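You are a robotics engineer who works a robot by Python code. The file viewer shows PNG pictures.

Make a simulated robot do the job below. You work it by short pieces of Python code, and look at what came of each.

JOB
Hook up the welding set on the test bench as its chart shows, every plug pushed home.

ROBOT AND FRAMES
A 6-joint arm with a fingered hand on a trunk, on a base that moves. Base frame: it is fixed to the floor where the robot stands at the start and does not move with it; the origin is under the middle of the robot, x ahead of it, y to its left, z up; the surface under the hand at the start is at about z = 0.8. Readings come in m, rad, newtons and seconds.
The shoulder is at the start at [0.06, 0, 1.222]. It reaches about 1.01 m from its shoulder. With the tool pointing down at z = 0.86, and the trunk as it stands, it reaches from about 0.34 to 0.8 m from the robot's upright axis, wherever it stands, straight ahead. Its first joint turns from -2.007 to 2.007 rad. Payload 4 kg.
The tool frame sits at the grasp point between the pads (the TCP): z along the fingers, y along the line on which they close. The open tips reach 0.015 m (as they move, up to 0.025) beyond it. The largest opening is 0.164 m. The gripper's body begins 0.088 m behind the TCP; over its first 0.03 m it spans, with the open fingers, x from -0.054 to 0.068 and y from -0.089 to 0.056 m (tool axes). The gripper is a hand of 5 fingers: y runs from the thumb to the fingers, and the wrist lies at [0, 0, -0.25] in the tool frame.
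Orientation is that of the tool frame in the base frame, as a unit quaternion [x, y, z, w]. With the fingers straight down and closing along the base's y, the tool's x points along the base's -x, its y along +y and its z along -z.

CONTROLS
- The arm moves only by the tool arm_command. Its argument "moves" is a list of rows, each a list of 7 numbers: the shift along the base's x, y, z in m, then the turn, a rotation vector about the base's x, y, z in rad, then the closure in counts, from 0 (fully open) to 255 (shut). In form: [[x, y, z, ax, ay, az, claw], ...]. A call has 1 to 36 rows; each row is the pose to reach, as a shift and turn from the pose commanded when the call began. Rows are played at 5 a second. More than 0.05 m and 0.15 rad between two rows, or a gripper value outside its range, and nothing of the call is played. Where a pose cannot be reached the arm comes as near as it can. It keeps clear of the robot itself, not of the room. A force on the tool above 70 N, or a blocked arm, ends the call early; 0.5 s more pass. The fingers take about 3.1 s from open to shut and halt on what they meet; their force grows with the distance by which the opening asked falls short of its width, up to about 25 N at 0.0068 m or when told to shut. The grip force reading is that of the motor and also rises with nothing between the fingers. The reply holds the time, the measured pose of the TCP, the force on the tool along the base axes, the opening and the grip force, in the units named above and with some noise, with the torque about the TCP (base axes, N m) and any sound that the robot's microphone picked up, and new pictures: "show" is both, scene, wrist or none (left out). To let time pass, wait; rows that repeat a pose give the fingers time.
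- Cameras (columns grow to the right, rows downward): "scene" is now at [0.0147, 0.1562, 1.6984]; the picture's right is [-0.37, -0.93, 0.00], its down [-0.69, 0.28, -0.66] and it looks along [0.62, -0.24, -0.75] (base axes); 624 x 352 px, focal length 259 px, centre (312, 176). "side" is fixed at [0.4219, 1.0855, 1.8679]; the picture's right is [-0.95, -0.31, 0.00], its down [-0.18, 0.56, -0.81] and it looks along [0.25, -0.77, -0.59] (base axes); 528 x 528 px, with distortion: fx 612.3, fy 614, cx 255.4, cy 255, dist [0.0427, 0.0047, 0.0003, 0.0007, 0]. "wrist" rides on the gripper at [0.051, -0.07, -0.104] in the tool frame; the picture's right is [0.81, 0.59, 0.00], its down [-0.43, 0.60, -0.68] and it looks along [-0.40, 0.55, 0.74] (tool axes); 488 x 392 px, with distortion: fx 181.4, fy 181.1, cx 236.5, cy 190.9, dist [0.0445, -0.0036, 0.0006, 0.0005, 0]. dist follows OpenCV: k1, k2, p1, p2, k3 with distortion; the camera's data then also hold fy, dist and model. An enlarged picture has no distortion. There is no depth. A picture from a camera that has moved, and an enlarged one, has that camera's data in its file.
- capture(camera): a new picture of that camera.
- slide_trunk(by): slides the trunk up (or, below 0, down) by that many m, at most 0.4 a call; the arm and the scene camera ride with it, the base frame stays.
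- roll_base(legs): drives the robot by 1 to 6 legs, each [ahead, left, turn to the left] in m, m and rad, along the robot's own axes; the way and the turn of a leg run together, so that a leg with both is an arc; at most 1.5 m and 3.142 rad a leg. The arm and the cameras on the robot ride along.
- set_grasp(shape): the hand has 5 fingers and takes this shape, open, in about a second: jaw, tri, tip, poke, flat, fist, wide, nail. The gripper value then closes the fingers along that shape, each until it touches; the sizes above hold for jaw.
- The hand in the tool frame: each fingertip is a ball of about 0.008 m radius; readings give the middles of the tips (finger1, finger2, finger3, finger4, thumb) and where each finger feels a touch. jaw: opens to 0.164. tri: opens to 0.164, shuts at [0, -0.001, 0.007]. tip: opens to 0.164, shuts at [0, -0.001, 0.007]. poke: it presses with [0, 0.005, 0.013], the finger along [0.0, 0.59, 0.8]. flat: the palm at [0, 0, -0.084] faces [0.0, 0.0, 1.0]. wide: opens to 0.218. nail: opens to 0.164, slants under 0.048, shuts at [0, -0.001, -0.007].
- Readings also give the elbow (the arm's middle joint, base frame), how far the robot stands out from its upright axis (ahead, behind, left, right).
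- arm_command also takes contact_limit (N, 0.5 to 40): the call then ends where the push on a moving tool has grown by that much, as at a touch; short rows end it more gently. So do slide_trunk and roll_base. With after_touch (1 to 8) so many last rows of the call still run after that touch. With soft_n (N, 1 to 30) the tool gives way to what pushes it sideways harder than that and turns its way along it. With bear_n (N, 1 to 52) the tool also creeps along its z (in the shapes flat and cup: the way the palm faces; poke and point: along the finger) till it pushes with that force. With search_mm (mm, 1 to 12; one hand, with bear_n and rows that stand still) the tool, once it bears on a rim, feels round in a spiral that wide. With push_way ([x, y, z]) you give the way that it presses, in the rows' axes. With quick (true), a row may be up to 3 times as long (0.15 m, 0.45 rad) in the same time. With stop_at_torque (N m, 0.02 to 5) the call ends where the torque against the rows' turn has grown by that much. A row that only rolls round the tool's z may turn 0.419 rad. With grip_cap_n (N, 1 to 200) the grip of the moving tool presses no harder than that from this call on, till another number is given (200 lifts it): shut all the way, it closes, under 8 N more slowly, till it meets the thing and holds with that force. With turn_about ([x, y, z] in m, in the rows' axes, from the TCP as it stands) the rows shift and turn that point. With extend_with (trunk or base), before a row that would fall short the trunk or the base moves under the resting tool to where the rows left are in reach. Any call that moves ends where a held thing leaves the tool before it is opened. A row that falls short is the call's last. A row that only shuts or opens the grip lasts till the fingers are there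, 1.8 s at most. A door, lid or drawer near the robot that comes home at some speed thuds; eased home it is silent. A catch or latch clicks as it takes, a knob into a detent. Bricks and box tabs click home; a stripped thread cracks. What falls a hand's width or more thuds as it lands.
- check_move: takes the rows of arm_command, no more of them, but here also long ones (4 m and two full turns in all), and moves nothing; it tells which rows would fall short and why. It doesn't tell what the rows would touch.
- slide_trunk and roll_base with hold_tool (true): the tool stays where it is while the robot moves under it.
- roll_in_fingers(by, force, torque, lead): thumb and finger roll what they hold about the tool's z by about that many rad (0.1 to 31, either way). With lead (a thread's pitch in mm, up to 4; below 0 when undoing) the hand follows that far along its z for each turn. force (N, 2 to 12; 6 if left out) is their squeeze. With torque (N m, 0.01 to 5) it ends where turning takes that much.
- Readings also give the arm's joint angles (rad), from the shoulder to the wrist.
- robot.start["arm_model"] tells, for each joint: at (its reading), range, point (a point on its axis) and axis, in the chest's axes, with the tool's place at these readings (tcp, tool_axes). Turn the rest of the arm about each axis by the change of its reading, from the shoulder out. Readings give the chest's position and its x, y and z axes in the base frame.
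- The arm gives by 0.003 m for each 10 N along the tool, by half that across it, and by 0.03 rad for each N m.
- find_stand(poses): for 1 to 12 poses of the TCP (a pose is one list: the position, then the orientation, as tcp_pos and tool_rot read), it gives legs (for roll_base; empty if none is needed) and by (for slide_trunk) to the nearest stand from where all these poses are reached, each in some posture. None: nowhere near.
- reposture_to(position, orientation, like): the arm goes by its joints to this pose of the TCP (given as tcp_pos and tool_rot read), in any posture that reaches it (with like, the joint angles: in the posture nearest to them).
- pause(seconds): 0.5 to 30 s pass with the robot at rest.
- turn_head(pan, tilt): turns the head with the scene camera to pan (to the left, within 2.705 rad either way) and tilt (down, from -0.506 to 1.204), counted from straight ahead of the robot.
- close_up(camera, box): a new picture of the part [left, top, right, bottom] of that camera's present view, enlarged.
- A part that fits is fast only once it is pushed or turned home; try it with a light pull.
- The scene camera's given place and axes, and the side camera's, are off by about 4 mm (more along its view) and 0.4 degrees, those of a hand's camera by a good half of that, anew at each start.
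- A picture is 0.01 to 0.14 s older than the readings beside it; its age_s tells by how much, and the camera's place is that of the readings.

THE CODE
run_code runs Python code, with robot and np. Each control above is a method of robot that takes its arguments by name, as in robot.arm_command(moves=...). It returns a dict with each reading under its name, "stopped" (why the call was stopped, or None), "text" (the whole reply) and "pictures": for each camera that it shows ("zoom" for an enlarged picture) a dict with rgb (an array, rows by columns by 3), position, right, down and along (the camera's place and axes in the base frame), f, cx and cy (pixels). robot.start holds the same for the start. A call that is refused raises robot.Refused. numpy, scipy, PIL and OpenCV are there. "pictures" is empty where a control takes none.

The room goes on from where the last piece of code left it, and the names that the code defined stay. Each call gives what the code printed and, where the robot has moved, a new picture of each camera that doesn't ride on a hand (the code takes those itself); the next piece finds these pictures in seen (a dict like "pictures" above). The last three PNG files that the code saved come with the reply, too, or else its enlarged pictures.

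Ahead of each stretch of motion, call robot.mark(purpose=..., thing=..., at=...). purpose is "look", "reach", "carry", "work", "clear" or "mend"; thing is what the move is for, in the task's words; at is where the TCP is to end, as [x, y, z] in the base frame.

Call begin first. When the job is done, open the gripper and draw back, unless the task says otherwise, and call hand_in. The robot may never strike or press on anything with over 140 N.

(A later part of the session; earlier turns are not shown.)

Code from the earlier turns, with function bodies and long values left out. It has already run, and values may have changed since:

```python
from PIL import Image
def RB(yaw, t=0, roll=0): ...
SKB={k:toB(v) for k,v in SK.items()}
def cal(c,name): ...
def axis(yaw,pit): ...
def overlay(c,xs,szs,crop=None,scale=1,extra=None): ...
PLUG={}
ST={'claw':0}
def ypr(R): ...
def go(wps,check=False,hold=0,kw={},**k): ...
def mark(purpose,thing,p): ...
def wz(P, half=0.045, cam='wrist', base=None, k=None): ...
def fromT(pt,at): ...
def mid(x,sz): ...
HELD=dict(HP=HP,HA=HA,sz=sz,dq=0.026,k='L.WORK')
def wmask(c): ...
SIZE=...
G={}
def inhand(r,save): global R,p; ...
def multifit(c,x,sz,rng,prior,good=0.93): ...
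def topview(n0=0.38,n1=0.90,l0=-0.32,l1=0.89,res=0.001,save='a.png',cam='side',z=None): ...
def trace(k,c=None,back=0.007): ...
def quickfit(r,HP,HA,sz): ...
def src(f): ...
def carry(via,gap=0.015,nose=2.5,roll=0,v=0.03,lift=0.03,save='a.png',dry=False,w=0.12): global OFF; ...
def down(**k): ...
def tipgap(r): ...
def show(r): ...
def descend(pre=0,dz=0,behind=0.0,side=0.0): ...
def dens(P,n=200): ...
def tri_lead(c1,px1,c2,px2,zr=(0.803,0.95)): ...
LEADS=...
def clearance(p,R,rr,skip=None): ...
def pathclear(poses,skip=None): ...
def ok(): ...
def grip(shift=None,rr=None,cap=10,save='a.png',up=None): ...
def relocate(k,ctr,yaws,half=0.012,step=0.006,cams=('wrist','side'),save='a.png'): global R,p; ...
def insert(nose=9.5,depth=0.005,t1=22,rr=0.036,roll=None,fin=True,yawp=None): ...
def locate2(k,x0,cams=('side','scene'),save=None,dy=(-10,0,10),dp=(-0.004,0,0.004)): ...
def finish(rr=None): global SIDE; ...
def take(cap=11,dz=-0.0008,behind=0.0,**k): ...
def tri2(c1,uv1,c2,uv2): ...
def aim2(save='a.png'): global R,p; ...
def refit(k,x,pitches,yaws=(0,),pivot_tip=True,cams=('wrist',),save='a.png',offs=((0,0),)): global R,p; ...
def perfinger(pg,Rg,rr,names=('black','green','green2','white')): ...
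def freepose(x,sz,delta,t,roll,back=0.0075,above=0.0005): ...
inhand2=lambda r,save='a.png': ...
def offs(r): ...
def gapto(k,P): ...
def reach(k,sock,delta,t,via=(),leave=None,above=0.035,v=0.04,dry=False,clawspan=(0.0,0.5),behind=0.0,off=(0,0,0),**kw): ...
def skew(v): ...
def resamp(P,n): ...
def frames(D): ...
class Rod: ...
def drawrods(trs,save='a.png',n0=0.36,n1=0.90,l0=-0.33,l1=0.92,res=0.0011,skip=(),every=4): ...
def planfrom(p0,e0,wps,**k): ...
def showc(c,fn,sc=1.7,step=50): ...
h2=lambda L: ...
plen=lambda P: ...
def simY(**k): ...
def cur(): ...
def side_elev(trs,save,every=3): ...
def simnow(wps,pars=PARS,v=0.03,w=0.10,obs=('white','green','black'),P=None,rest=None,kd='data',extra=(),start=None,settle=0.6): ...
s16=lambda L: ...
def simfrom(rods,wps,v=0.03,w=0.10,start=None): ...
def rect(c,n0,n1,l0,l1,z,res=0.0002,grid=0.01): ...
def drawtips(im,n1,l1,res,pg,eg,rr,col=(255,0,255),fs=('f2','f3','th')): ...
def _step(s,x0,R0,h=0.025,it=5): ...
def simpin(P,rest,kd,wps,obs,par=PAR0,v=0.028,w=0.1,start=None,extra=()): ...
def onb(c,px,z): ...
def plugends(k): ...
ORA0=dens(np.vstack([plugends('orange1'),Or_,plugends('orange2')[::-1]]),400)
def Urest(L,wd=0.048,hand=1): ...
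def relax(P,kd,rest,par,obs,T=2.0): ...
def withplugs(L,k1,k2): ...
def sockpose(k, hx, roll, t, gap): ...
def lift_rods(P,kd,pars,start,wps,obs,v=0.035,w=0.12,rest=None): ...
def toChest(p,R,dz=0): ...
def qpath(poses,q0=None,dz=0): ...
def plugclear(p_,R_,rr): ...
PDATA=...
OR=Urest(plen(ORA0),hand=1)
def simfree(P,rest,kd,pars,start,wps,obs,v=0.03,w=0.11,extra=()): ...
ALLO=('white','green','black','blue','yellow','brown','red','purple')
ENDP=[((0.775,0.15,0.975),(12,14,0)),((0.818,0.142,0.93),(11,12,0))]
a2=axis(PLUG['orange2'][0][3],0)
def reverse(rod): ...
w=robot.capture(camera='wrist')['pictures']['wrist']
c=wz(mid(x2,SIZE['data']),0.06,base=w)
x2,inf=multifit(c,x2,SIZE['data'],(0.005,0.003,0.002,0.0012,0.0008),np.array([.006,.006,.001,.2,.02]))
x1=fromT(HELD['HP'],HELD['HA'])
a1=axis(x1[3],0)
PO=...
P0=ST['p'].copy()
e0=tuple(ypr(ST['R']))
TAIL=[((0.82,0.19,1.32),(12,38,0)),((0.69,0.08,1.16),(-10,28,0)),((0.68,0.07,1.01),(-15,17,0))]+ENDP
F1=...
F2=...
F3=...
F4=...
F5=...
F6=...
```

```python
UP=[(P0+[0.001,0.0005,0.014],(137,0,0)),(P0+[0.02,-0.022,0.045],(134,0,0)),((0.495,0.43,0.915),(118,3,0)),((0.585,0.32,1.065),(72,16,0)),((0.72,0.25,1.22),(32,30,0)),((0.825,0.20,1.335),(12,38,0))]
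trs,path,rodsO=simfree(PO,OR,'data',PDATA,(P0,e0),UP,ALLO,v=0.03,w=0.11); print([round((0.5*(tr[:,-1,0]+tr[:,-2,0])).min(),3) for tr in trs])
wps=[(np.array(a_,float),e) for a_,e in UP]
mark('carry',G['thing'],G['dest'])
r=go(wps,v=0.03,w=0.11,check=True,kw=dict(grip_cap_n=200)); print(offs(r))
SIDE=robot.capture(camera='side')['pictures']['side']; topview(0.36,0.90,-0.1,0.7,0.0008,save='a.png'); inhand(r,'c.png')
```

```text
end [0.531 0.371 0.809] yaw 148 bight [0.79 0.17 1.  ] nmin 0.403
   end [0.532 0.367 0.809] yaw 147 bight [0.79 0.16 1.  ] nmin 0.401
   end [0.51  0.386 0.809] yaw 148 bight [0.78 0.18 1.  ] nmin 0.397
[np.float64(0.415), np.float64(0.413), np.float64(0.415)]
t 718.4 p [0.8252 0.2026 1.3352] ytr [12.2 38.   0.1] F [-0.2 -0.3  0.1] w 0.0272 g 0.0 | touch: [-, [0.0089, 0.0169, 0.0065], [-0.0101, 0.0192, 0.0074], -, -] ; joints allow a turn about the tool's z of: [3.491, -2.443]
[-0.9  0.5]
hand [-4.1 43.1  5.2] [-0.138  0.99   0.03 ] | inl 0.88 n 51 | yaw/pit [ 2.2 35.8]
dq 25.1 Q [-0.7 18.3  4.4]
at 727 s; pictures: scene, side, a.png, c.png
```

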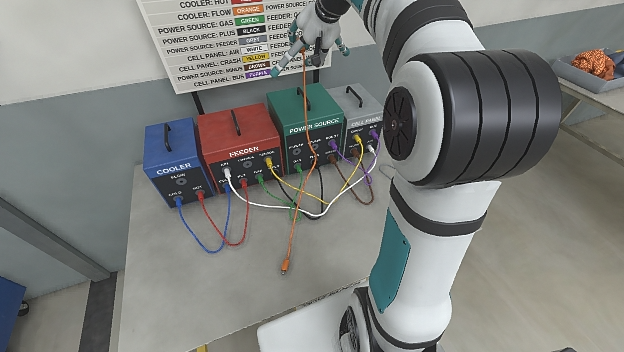

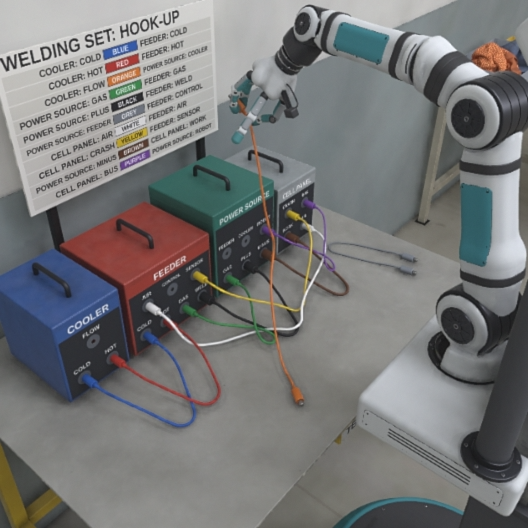

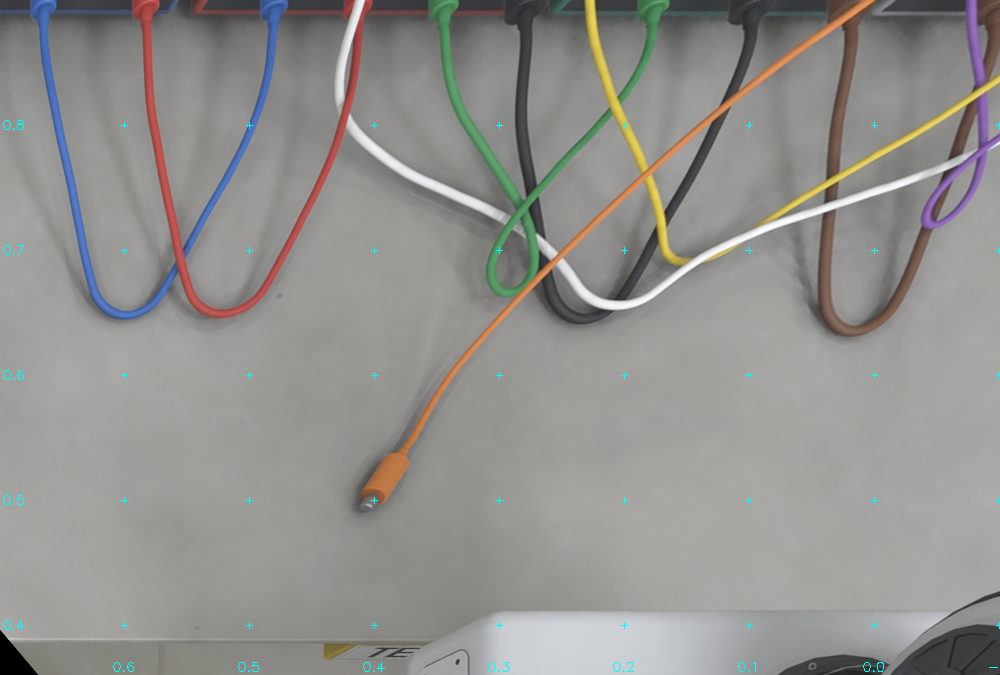

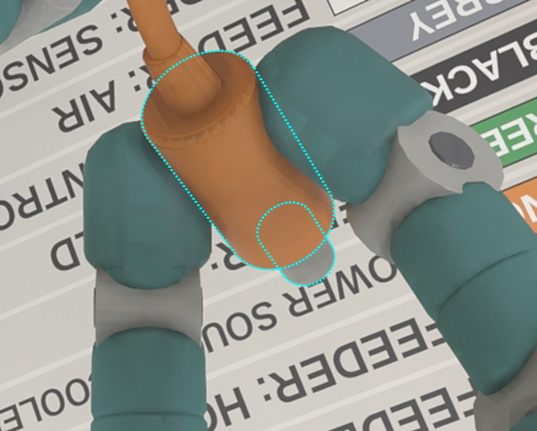

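```python
DN1=[((0.805,0.10,1.315),(2,36,0)),((0.68,0.04,1.16),(-15,28,0)),((0.67,0.05,1.02),(-18,17,0)),((0.775,0.14,0.97),(6,14,0))]
DN2=[((0.805,0.10,1.315),(2,36,0)),((0.73,0.05,1.15),(-5,28,0)),((0.74,0.09,1.02),(0,17,0)),((0.785,0.14,0.96),(7,14,0))]
for C,fn in((DN1,'a.png'),(DN2,'b.png')):
    trs,path=simfrom(rodsO,C+[((0.818,0.142,0.93),(8,12,0))]); print(len(path)); drawrods(trs,fn,l0=-0.2,skip=('orange',),every=3)
carry(DN1,nose=10,gap=0.010,v=0.028,w=0.10,lift=0,dry=True)
pp,ee=sockpose('P.COOLER',-0.14,0,22,0); print(plugclear(pp,RB(*ee),0.024),perfinger(pp,RB(*ee),0.024,('purple','yellow','black','green')))
```

```text
end [0.534 0.363 0.812] yaw 109 bight [0.59 0.01 0.82] nmin 0.53
   end [0.568 0.358 0.812] yaw 94 bight [ 0.58 -0.03  0.81] nmin 0.53
   end [0.514 0.374 0.812] yaw 113 bight [0.59 0.02 0.81] nmin 0.51
26
   end [0.531 0.361 0.812] yaw 117 bight [0.64 0.01 0.81] nmin 0.53
   end [0.536 0.355 0.812] yaw 113 bight [ 0.63 -0.    0.82] nmin 0.53
   end [0.513 0.372 0.812] yaw 120 bight [0.64 0.03 0.81] nmin 0.51
23
26 end [0.8187 0.1437 0.9311] [ 8.  11.9  0. ] {'unit': (16, 22), 'plugs': (34, 22), 'purple': (20, 22), 'yellow': (34, 22)}
{} {}
at 727 s; pictures: scene, side, a.png, b.png
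```

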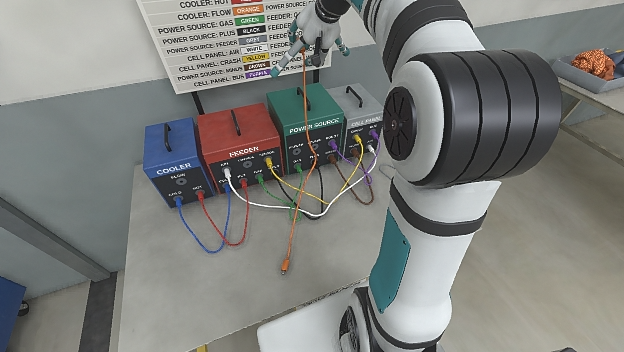

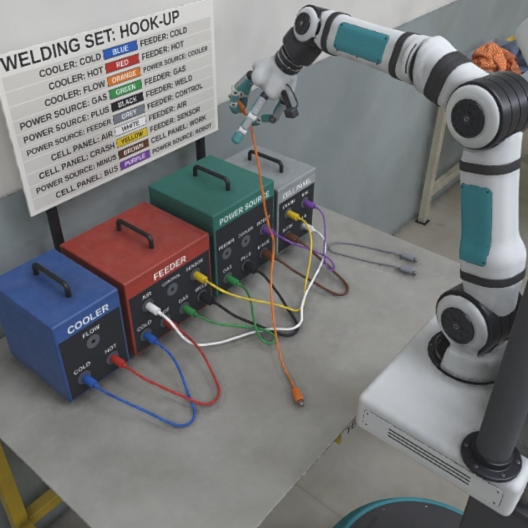

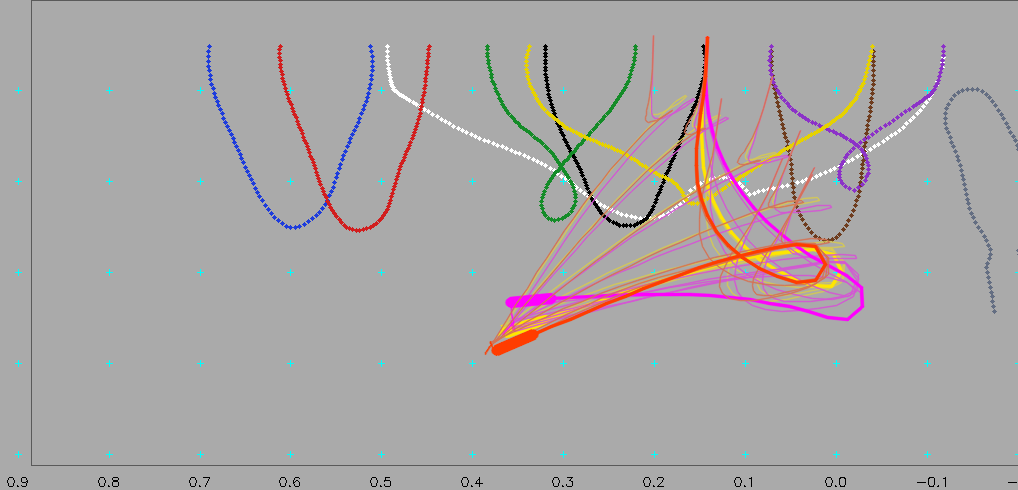

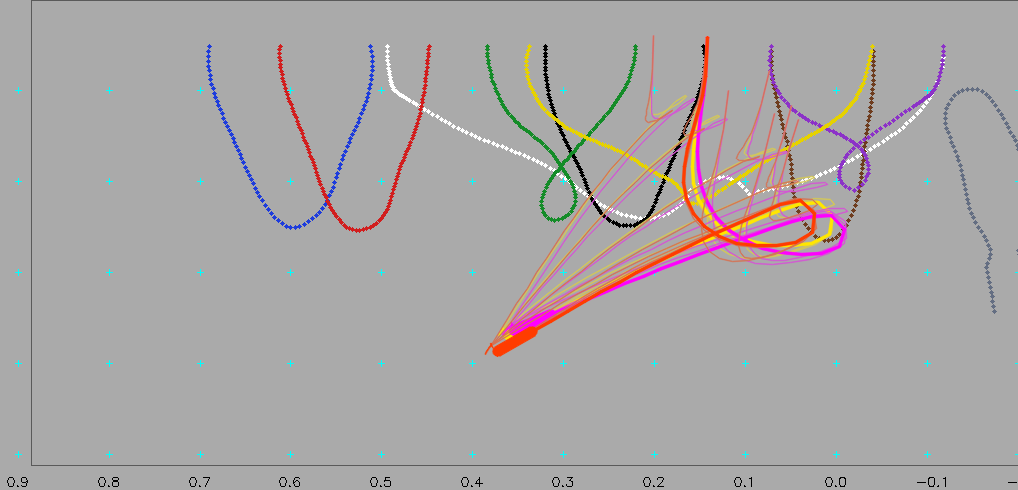

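```python
r=carry(DN1,nose=10,gap=0.010,v=0.027,w=0.10,lift=0,save='c.png'); print(offs(r))
SIDE=robot.capture(camera='side')['pictures']['side']; topview(save='a.png')
```

```text
27 end [0.8187 0.1437 0.9311] [ 8.  11.9  0. ] {'unit': (16, 23), 'plugs': (34, 23), 'purple': (20, 23), 'yellow': (34, 23)}
t 732.5 p [0.82   0.1412 0.9322] ytr [ 8.2 12.1  0.2] F [0.3 0.  0.3] w 0.0277 g 0.0 | touch: [-, [0.0096, 0.0164, 0.0066], [-0.0098, 0.0167, 0.0074], -, -] ; joints allow a turn about the tool's z of: [3.491, -2.443]
[[0.0145, 0.0176, 0.0068], [-0.0141, 0.0169, 0.0069]]
hand [-3.3 42.   3.9] [-0.123  0.992  0.041] | inl 1.00 n 45 | yaw/pit [0.9 9.6]
OFF [-0.2  1.4 -0. ] sd [0.1 0.  0.1] {'P.FEEDER': (30, 0.07), 'P.COOLER': (76, 0.1), 'P.ROBOT': (65, 0.15), 'P.GAS': (67, 0.12), 'P.PLUS': (37, 0.1), 'P.MINUS': (52, 0.09)}
   -> tip-S [-10.9  -1.5   1.7]
dq 25.0
[-0.2  0.5]
at 746 s; pictures: scene, side, c.png, a.png
```

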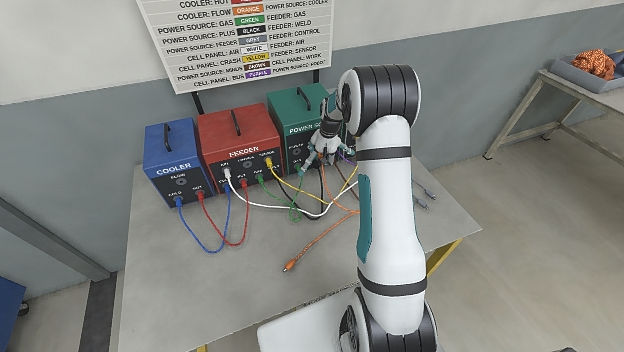

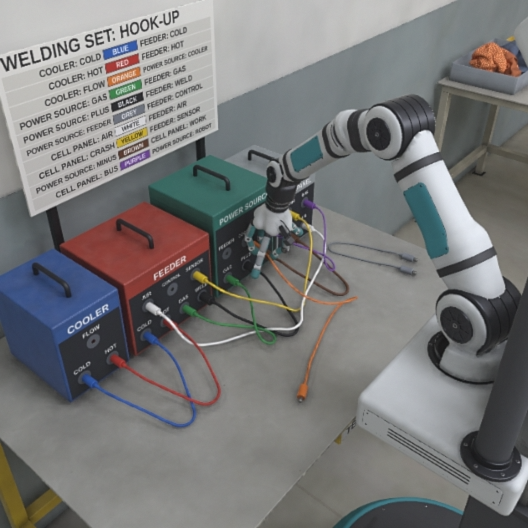

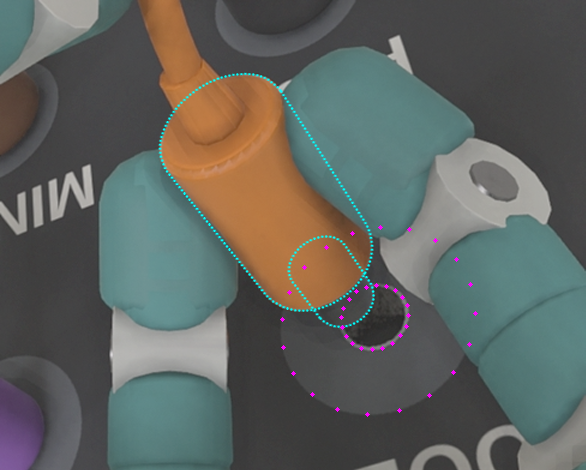

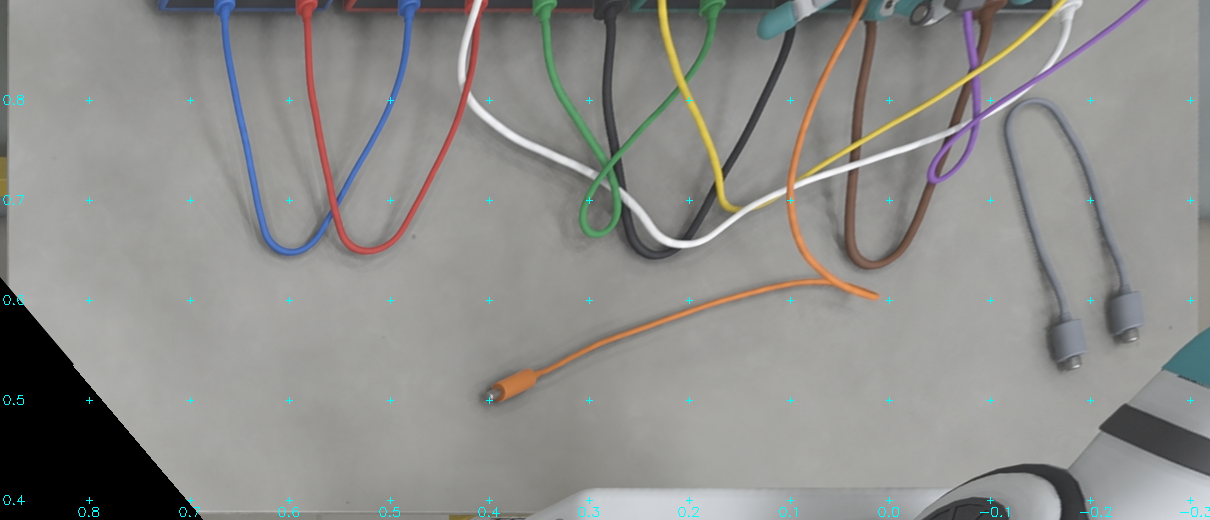

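```python
insert(nose=9.5,depth=0.005,t1=22)
```

```text
t 747.7 p [0.8272 0.1445 0.9309] ytr [ 6.7 12.2 -0.2] F [ 0.6  0.2 -0.4] w 0.0286 g 0.1 | touch: [-, [0.0091, 0.0159, 0.0059], [-0.0096, 0.0166, 0.0058], -, -] ; joints allow a turn about the tool's z of: [3.491, -2.443]
hand [-3.3 42.5  3.8] [-0.116  0.993  0.026] | inl 0.98 n 48 | yaw/pit [ 0.1 10.7]
OFF [ 0.4  0.  -0.3] sd [0.1 0.  0.1] {'P.FEEDER': (36, 0.12), 'P.COOLER': (41, 0.19), 'P.ROBOT': (65, 0.15), 'P.GAS': (61, 0.16), 'P.PLUS': (43, 0.1), 'P.MINUS': (41, 0.14)}
   -> tip-S [-2.4  0.6  1.1]
knuckle room 8.3
t 759.2 p [0.8322 0.1441 0.9297] ytr [ 6.8 12.2 -0.2] F [-1.8  0.8  0.7] w 0.0273 g 0.1 | touch: [-, [0.009, 0.0163, 0.0063], [-0.0095, 0.017, 0.0064], -, -] ; joints allow a turn about the tool's z of: [3.491, -2.443] ; stopped in row 5: the force on the tool changed by as much as was asked; the commanded pose now lies on the row's line, as far along as the tool got
[[0.0139, 0.0172, 0.0061], [-0.0138, 0.0159, 0.0056]]
OFF [0.1 0.8 0.8] sd [0.1 0.  0.1] {'P.FEEDER': (35, 0.12), 'P.COOLER': (73, 0.16), 'P.ROBOT': (65, 0.13), 'P.GAS': (66, 0.16), 'P.PLUS': (36, 0.11), 'P.MINUS': (41, 0.12)}
hand [-4.1 42.8  3.9] [-0.12   0.992 -0.042] | inl 0.94 n 51 | face gap 8.5, axis at panel [-0.4 -0.7] yaw/pit [-0.2 14.6]
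t 760.8 p [0.8369 0.1444 0.9313] ytr [ 7.  21.5 -0.4] F [-3.9  1.2 -3.7] w 0.028 g 0.0 | touch: [-, [0.0088, 0.0155, 0.0055], [-0.0103, 0.0152, 0.0063], -, -] ; joints allow a turn about the tool's z of: [3.665, -2.269]
[[0.0133, 0.0163, 0.0048], [-0.0143, 0.0151, 0.0064]]
   moment at socket [-0.01  0.02  0.06]
OFF [-0.3 -0.2  0. ] sd [0.1 0.  0.1] {'P.FEEDER': (50, 0.09), 'P.COOLER': (28, 0.08), 'P.ROBOT': (65, 0.11), 'P.GAS': (65, 0.12), 'P.PLUS': (44, 0.09)}
hand [-4.3 39.5 10.7] [-0.126  0.954  0.271] | inl 1.00 n 43 | face gap 6.1, axis at panel [-0.2 -0.2] yaw/pit [-0.3  5.5]
t 762.3 p [0.8454 0.1454 0.9357] ytr [ 6.8 21.3 -0.2] F [-11.8   1.1  -3.4] w 0.027 g 0.1 | touch: [-, [0.0099, 0.0127, 0.0048], [-0.0092, 0.0128, 0.0059], -, -] ; joints allow a turn about the tool's z of: [3.665, -2.269] ; heard: snap
[[0.013, 0.0137, 0.0044], [-0.0156, 0.0136, 0.0048]]
   moment at socket [-0.01  0.07 -0.02]
OFF [ 0.9 -0.3  0.1] sd [0.1 0.  0.1] {'P.FEEDER': (73, 0.08), 'P.COOLER': (24, 0.06), 'P.ROBOT': (57, 0.06), 'P.GAS': (59, 0.06), 'P.PLUS': (40, 0.1)}
hand [-4.5 36.6 11.8] [-0.128  0.937  0.326] | inl 1.00 n 40 | face gap -0.4, axis at panel [-0.2 -0.1] yaw/pit [-0.5  2.1]
t 764.6 p [0.8304 0.1434 0.9355] ytr [ 6.3 21.7 -0.4] F [ 0.5 -3.  -2. ] w 0.0566 g 0.1 | mean force: [-5.26, -0.58, -4.65] ; touch: [-, [0.0082, 0.031, 0.0083], [-0.0095, 0.0355, 0.0146], -, -] ; joints allow a turn about the tool's z of: [3.665, -2.269]
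[[0.0135, 0.0333, 0.0065], [-0.0149, 0.0337, 0.0074]]
765.1 [[0.014, 0.0294, 0.0059], [-0.015, 0.0331, 0.0062]] [ 3.4 -2.7 -0.9] True False
765.8 [[0.0164, 0.0266, 0.0049], [-0.016, 0.032, 0.0063]] [ 1.1 -1.9 -0.4] True False
766.5 [[0.0211, 0.0282, 0.0063], [-0.0188, 0.0267, 0.0067]] [ 0.2 -0.1  0.7] False False
OFF [ 0.4 -0.1  0.6] sd [0.1 0.  0.1] {'P.FEEDER': (54, 0.11), 'P.COOLER': (32, 0.08), 'P.ROBOT': (65, 0.06), 'P.GAS': (66, 0.1), 'P.PLUS': (52, 0.07), 'P.MINUS': (45, 0.12)}
P.COOLER face-S [-0.8  0.4  0.4] [-1.9  0.5] inl 1.00 n 87
17 ['L.WORK', 'P.MINUS', 'F.COLD', 'C.COLD', 'L.AIR', 'F.AIR', 'P.ROBOT', 'L.BUS', 'F.WELD', 'P.PLUS', 'F.GAS', 'P.GAS', 'F.SENSOR', 'L.CRASH', 'F.HOT', 'C.HOT', 'P.COOLER']
at 766 s; pictures: scene, side, c.png, b.png, a.png
```

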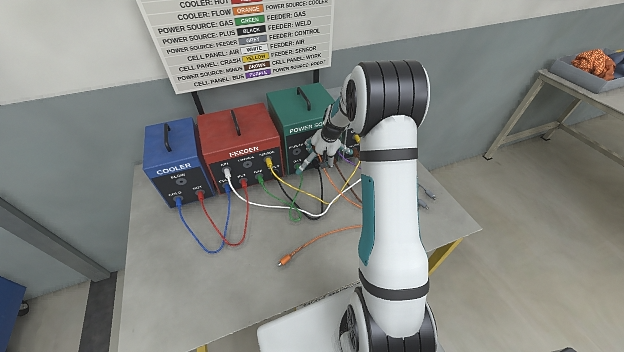

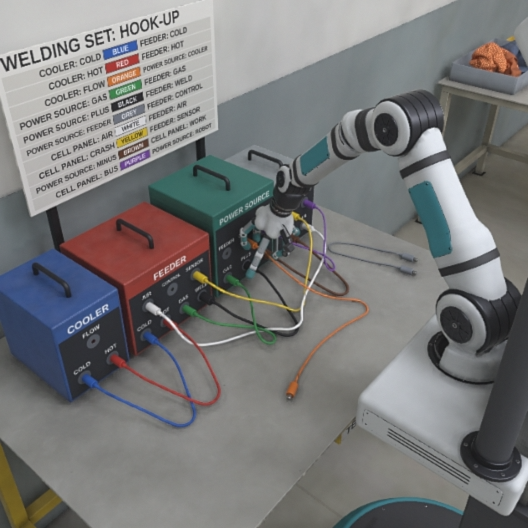

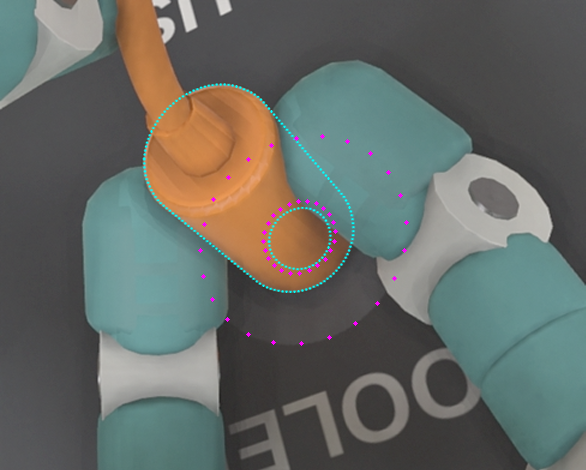

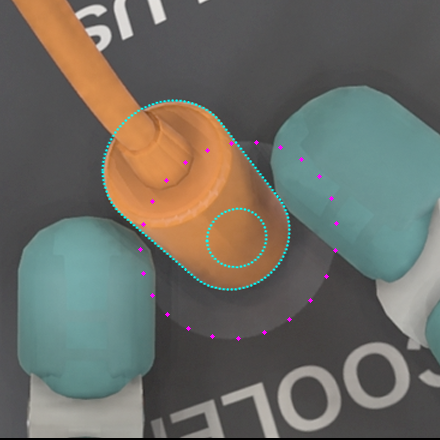

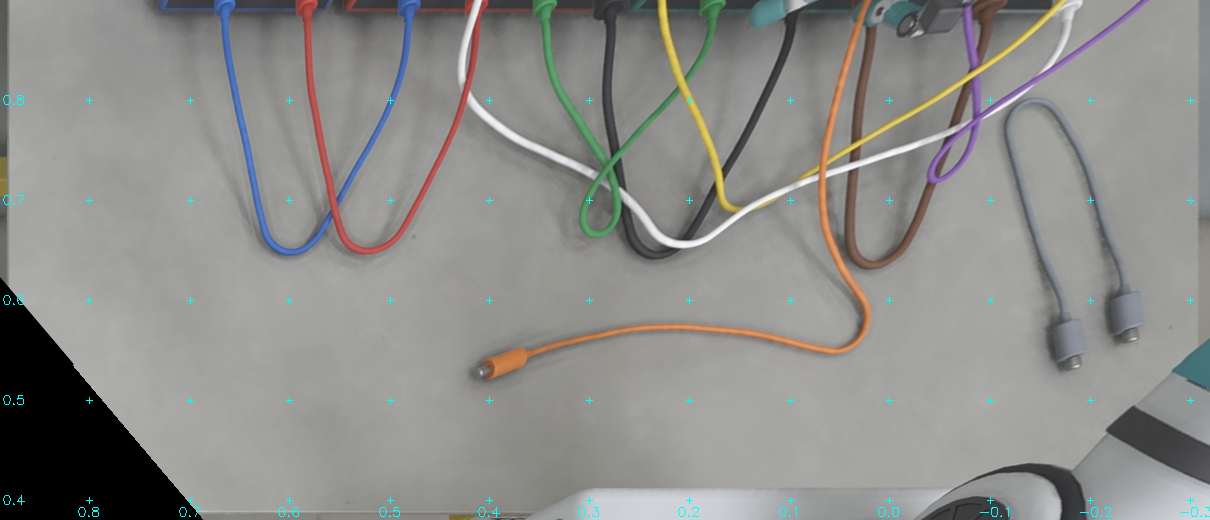

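```python
SIDE=robot.capture(camera='side')['pictures']['side']
locate2('orange2',[.531,.404,107],save='a.png'); trace('orange2')
c1=wz(np.array([0.6,0.22,0.82]),0.24,'side',base=SIDE); c2=wz(np.array([0.6,0.25,0.82]),0.2,'scene'); showc(c1,'b.png',1.6); showc(c2,'c.png',1.6)
for hx in(-0.18,-0.09):
    pp,ee=sockpose('C.FLOW',hx,0,22,0); print(plugclear(pp,RB(*ee),0.024),perfinger(pp,RB(*ee),0.024,('white','blue','red')),qpath([(pp,RB(*ee))]).round(2))
```

```text
orange2 [0.5294 0.405  0.8119] [110.6   0.2] inl 0.94 n 233
lead offset (left +) behind Q: {22: 0.2, 32: -0.0, 42: 0.4, 52: 0.7, 62: 1.4, 72: 2.2, 82: 3.8}
{} {} [[-0.56  0.82  1.35 -0.24  0.63  0.56  0.  ]]
{} {} [[-0.58  0.84  1.33 -0.29  0.66  0.69  0.  ]]
at 766 s; pictures: a.png, b.png, c.png
```

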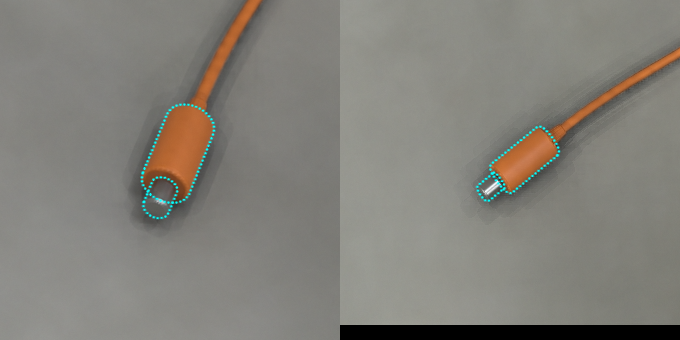

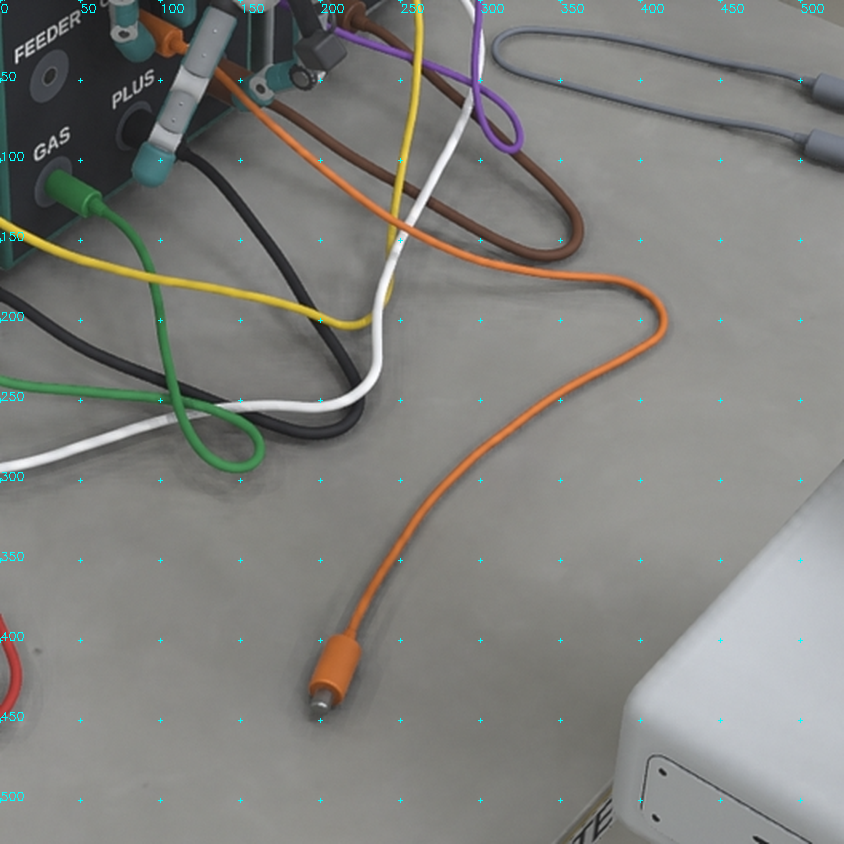

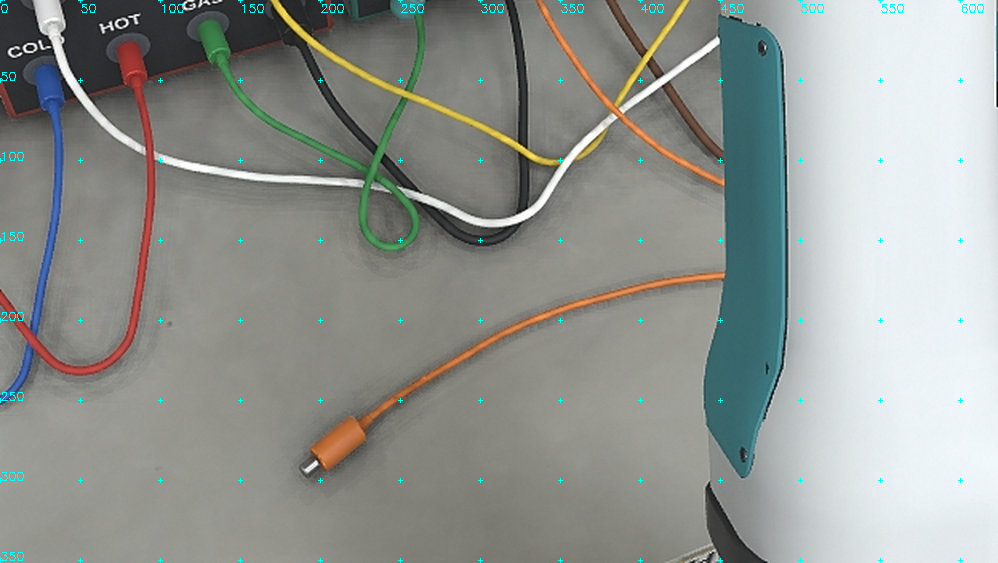

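```python
LEADS['orange']=dens([(0.849,.146,.937),(0.80,.143,.928),(0.74,.13,.89),(0.68,.105,.845),(0.63,.07,.818),(0.59,.035,.808),(0.555,.035,.805),(0.548,.07,.805),(0.565,.15,.805),(0.573,.23,.805),(0.565,.30,.806),(0.547,.36,.811)],150)
ST['yaw']=ypr(ST['R'])[0]
LV=[(ST['p']+[-0.005,0,0.024],(6.7,21.5,0)),(ST['p']+[-0.05,0.012,0.06],(12,15,0))]
VIA=[((0.65,0.28,0.985),(68,4,0)),((0.56,0.355,0.915),(116,0,0))]
r=reach('orange2','C.FLOW',11,0,via=VIA,leave=LV,back=0.0075,ropen=0.007)
```

```text
grasp [0.5507 0.3604 0.8173] [121.6   0.    0. ] h 8.5 rc 27.3 thumb at -10.8
20 {'table': (34, 17), 'orange': (27, 17)} at grasp {'table': (-1, 0), 'orange': (0, 0)}
t 771.4 p [0.5518 0.3599 0.8527] ytr [121.6  -0.2   0.2] F [-0.3  0.7 -0.2] w 0.0527 g 0.0 | joints allow a turn about the tool's z of: [4.887, -1.047]
[[0.0196, 0.0278, 0.0069], [-0.021, 0.0274, 0.007]]
aim orange2 d [-0.5  1.5 -1.7] [-0.3 -1.2] inl 0.96 n 102 track [ 1.1 -1.2 -0.2] [-0.  -0.2  0.2]
at 771 s; pictures: scene, side, a.png
```

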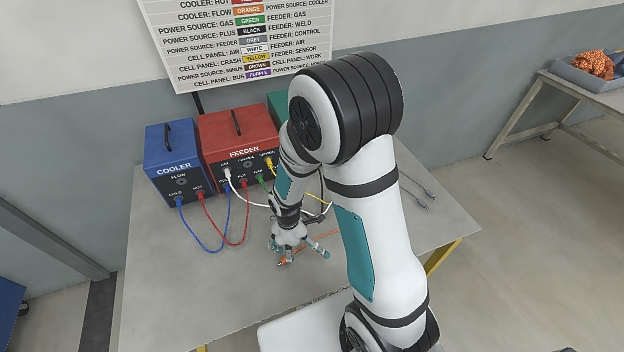

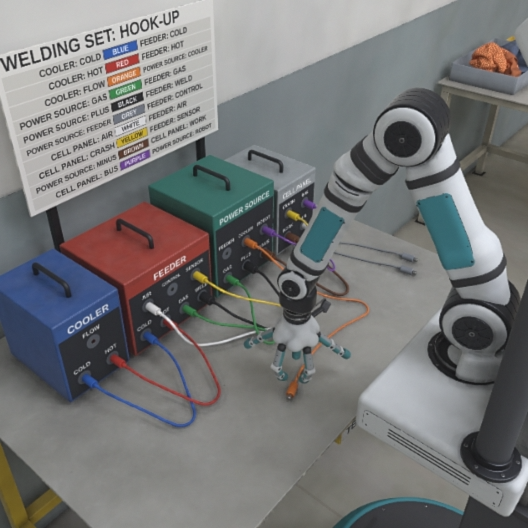

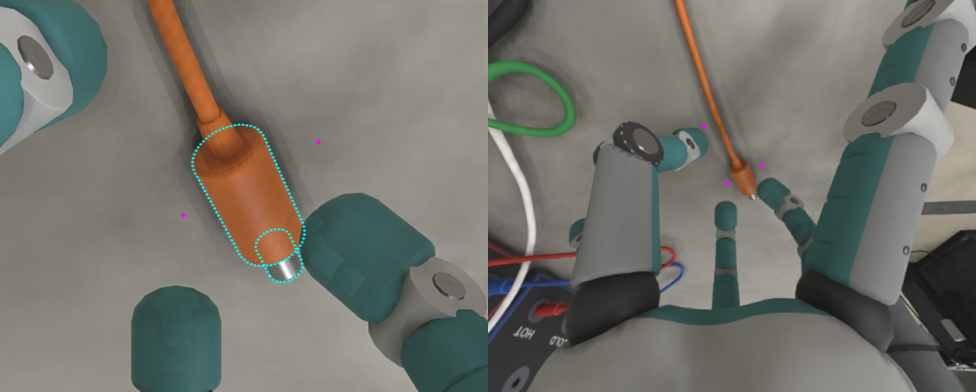

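```python
r=take(dz=-0.001); print(offs(r))
```

```text
t 773.6 p [0.5504 0.3628 0.8165] ytr [121.    0.2  -0. ] F [ 0.8 -0.   1.1] w 0.0527 g 0.0 | joints allow a turn about the tool's z of: [4.887, -1.047]
[[0.0196, 0.0278, 0.0069], [-0.021, 0.0274, 0.007]]
aim orange2 d [-0.3  1.9 -1.2] [-0.4 -1.2] inl 0.94 n 98 track [ 0.9  0.8 -0.1] [-0.2  0.1  0.1]
corr tool [ 0.7 -0.7 -1.4] yaw err 0.2 face [-4.4 48.4  4.6]
   774.2 g 8.2 w 0.0331 gap 32.4 [[113.1, -37.3, -10.7], [15.4, 20.6, 7.3], [-17.0, 21.4, 7.5], [0.6, -25.0, 6.5]] [0, 1, 1, 0, 0] [-0.8 -0.2  2.9]
   775.1 g 5.3 w 0.0293 gap 30.3 [[98.6, -32.5, -0.5], [16.0, 14.6, 5.5], [-14.2, 12.9, 3.9], [0.7, -13.8, 2.4]] [0, 1, 1, 0, 0] [0.1 0.8 0.1]
cap 13
   775.8 g 0.1 w 0.027 gap 31.3 [[112.0, -35.9, -10.1], [15.4, 18.8, 8.8], [-15.9, 17.7, 8.2], [0.7, -24.7, 7.2]] [0, 1, 1, 0, 0] [0.2 0.2 1.9]
   776.5 g 0.2 w 0.0281 gap 31.4 [[113.9, -36.0, -10.6], [15.6, 19.1, 8.2], [-15.8, 19.6, 7.3], [0.1, -22.1, 6.4]] [0, 1, 1, 0, 0] [ 0.4 -1.   2.5]
   777.0 g 0.1 w 0.0294 gap 30.5 [[113.9, -36.0, -10.6], [15.6, 19.0, 6.8], [-14.9, 18.9, 7.2], [0.1, -21.9, 5.8]] [0, 1, 1, 0, 0] [-0.6  0.1  1.7]
   777.7 g 0.0 w 0.0271 gap 30.5 [[113.9, -36.0, -10.6], [15.6, 19.0, 6.8], [-14.9, 18.9, 7.2], [0.2, -22.1, 6.8]] [0, 1, 1, 0, 0] [0.1 0.2 1.4]
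hand [-4.8 42.4  4.6] [-0.197  0.98   0.032] | inl 0.93 n 58 | yaw/pit [109.6  -1.7]
dq 23.9 Q [-0.1 19.   3.9]
axis below tips -3.1 tips from rear [ 8.2 14.1]
[ 2.  -0.7]
at 778 s; pictures: scene, side, a.png
```

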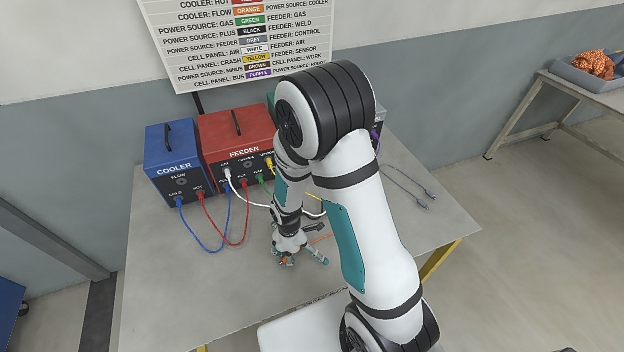

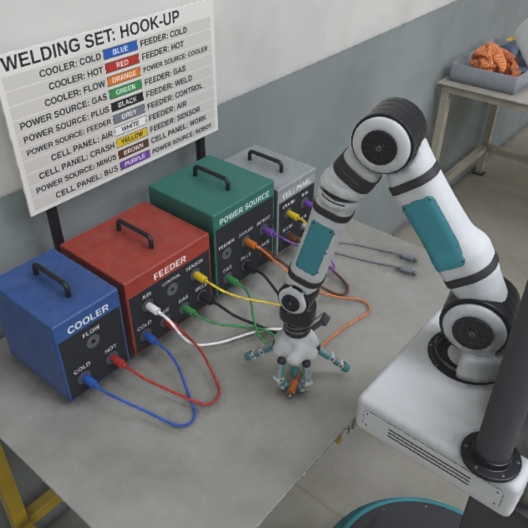

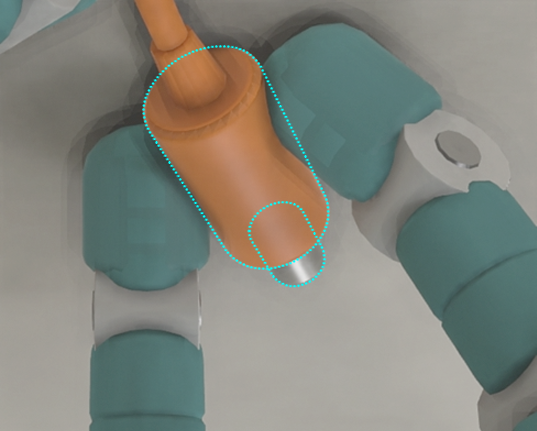

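```python
x=fromT(HELD['HP'],HELD['HA']); P0=ST['p'].copy()
PY=np.vstack([x[:3],x[:3]-axis(*x[3:])*0.035,LEADS['orange'][::-1][2:],SKB['P.COOLER']-[0.001,0,0]]); print(plen(PY))
VIA=[(P0+[0.002,0,0.04],(120,0,0)),((0.585,0.42,0.99),(100,10,0)),((0.66,0.55,1.06),(58,18,0)),((0.75,0.64,1.02),(20,16,0)),((0.79,0.648,0.955),(12,13,0))]
tr,path=simpin(PY,Urest(plen(PY),hand=-1),'data',VIA+[((0.818,0.647,0.93),(11,12,0))],ALLO,par=PDATA[2],v=0.027)
print([(round(X[5+X[5:30,2].argmin(),0],2),round(X[5+X[5:30,2].argmin(),1],2),round(X[5:30,2].min(),3)) for X in tr[::2]]); drawrods([tr],'a.png',skip=('orange',),every=2)
carry(VIA,nose=10,gap=0.010,v=0.027,w=0.10,lift=0,dry=True)
```

```text
0.7710936662196208
[(np.float64(0.55), np.float64(0.05), np.float64(0.805)), (np.float64(0.56), np.float64(0.03), np.float64(0.804)), (np.float64(0.56), np.float64(0.05), np.float64(0.804)), (np.float64(0.55), np.float64(0.09), np.float64(0.804)), (np.float64(0.55), np.float64(0.13), np.float64(0.804)), (np.float64(0.55), np.float64(0.18), np.float64(0.804)), (np.float64(0.57), np.float64(0.24), np.float64(0.804)), (np.float64(0.59), np.float64(0.29), np.float64(0.804)), (np.float64(0.62), np.float64(0.32), np.float64(0.805)), (np.float64(0.64), np.float64(0.37), np.float64(0.805)), (np.float64(0.66), np.float64(0.39), np.float64(0.805)), (np.float64(0.68), np.float64(0.4), np.float64(0.804)), (np.float64(0.68), np.float64(0.4), np.float64(0.803)), (np.float64(0.67), np.float64(0.39), np.float64(0.803)), (np.float64(0.66), np.float64(0.39), np.float64(0.804)), (np.float64(0.66), np.float64(0.39), np.float64(0.804))]
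28 end [0.8207 0.6459 0.9305] [11.6 12.1  0. ] {'unit': (12, 24), 'plugs': (29, 24), 'white': (28, 24)}
at 778 s; pictures: scene, side, a.png
```

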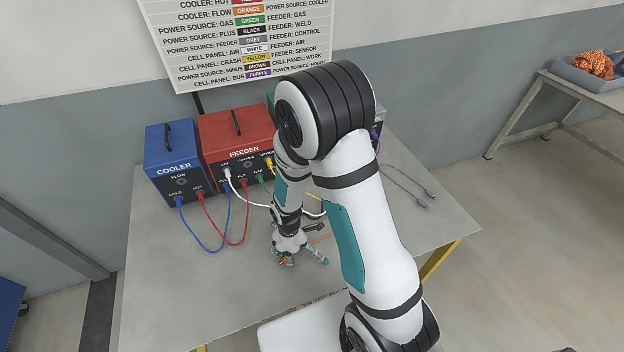

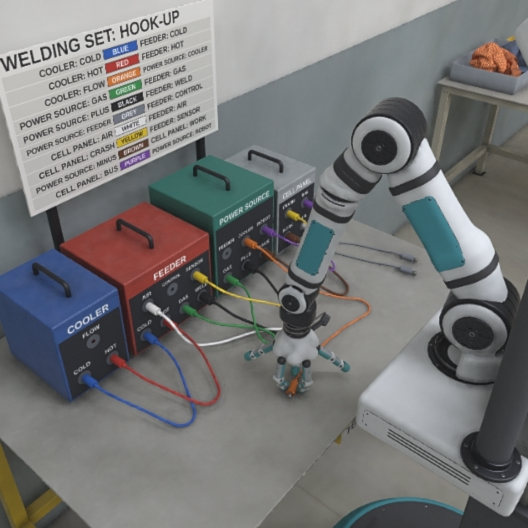

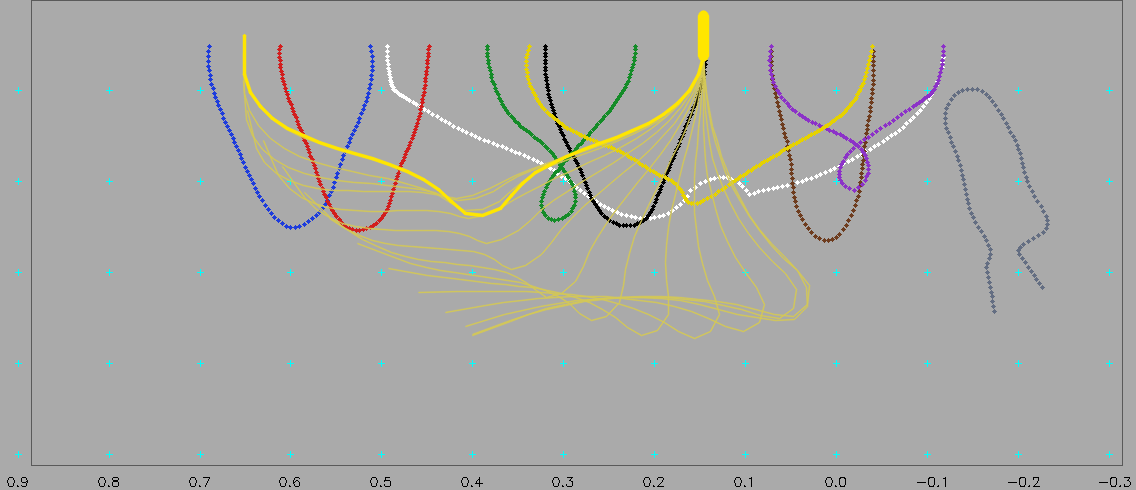

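```python
VIA=[(P0+[0.002,0,0.04],(120,0,0)),((0.585,0.42,1.0),(100,10,0)),((0.665,0.555,1.11),(58,20,0)),((0.755,0.64,1.06),(20,18,0)),((0.79,0.648,0.96),(12,13,0))]
r=carry(VIA,nose=10,gap=0.010,v=0.027,w=0.10,lift=0,save='c.png'); print(offs(r))
SIDE=robot.capture(camera='side')['pictures']['side']; topview(save='a.png')
```

```text
30 end [0.8207 0.6459 0.9305] [11.6 12.1  0. ] {'unit': (12, 26), 'plugs': (29, 26), 'white': (28, 26)}
t 784.4 p [0.8185 0.6463 0.9286] ytr [11.6 12.2 -0.1] F [-0.5 -0.6  0.1] w 0.0283 g 0.0 | touch: [-, [0.0101, 0.017, 0.0067], [-0.0097, 0.019, 0.0067], -, -] ; joints allow a turn about the tool's z of: [2.443, -3.316]
[[0.0145, 0.0182, 0.0068], [-0.0137, 0.0178, 0.0071]]
hand [-2.8 41.3  3.7] [-0.156  0.987  0.043] | inl 0.95 n 43 | yaw/pit [2.6 9.5]
OFF [-0.  -0.1  0.2] sd [0.1 0.  0.1] {'C.FLOW': (78, 0.13), 'C.COLD': (66, 0.09), 'C.HOT': (33, 0.11)}
   -> tip-S [-12.4   1.6  -1.8]
dq 23.6
[-0.1 -0.4]
at 796 s; pictures: scene, side, c.png, a.png
```

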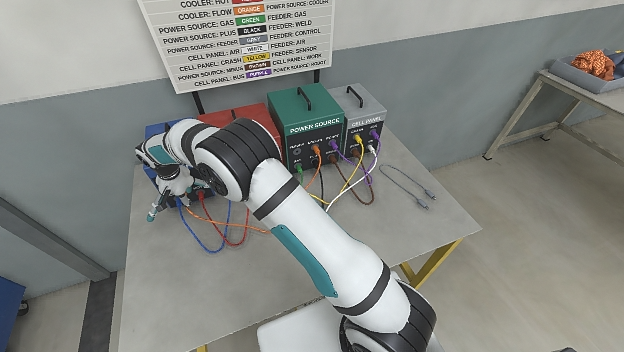

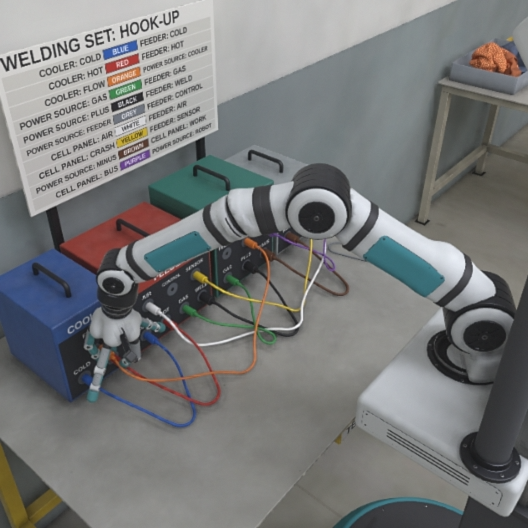

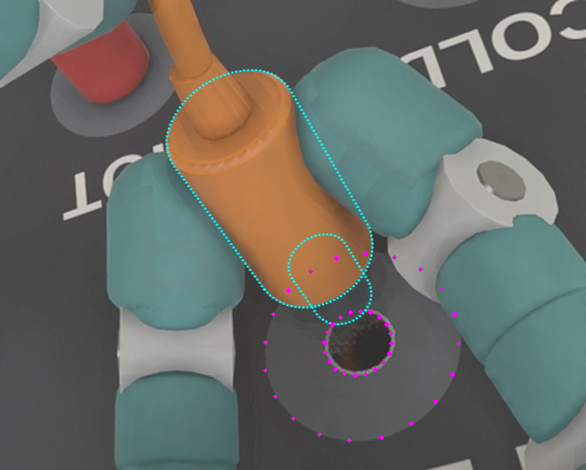

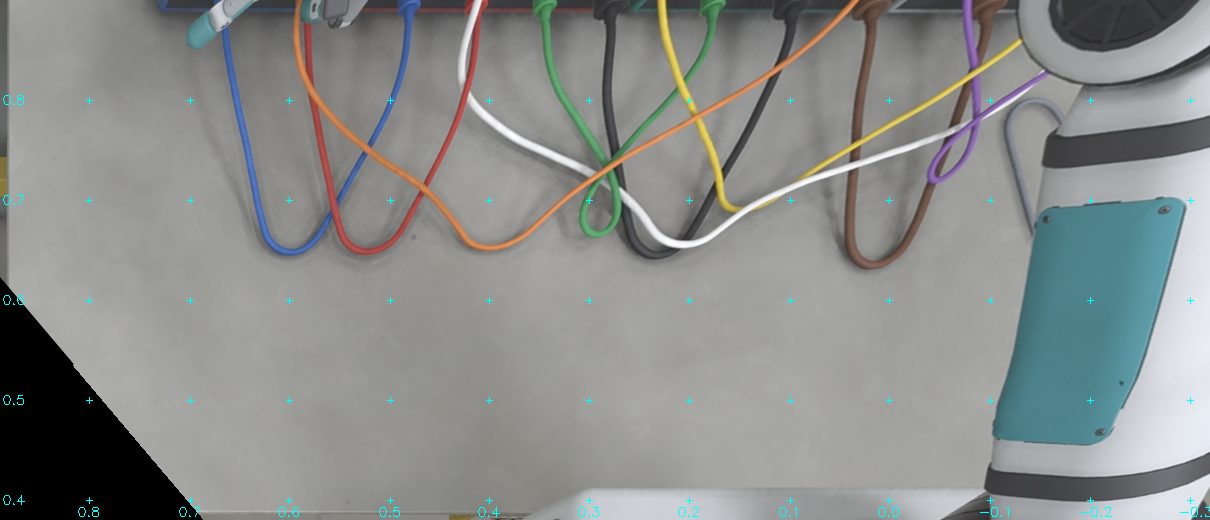

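```python
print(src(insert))
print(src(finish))
print(G['thing'],G['dest'],ST['p'],ypr(ST['R']))
```

```text
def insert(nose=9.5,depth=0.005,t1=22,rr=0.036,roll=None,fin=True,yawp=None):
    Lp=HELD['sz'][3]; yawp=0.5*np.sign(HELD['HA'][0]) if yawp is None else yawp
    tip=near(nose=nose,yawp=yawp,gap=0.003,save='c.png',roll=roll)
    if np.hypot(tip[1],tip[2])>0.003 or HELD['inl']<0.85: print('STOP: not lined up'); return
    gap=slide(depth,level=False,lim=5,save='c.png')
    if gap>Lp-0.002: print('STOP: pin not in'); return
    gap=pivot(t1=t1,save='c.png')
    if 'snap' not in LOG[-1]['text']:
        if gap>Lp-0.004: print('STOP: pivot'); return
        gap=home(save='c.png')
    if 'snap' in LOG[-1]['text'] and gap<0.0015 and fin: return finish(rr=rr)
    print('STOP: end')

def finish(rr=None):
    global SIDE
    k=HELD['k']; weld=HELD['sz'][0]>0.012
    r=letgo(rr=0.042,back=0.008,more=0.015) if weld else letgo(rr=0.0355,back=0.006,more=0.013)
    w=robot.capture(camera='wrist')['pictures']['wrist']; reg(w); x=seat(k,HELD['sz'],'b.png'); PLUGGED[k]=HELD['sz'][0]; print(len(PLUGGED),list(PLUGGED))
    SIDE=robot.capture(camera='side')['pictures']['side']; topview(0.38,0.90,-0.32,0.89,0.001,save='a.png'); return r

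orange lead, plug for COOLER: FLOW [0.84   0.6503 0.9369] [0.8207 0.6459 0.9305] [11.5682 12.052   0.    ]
at 796 s; pictures: none, as the robot has not moved
```

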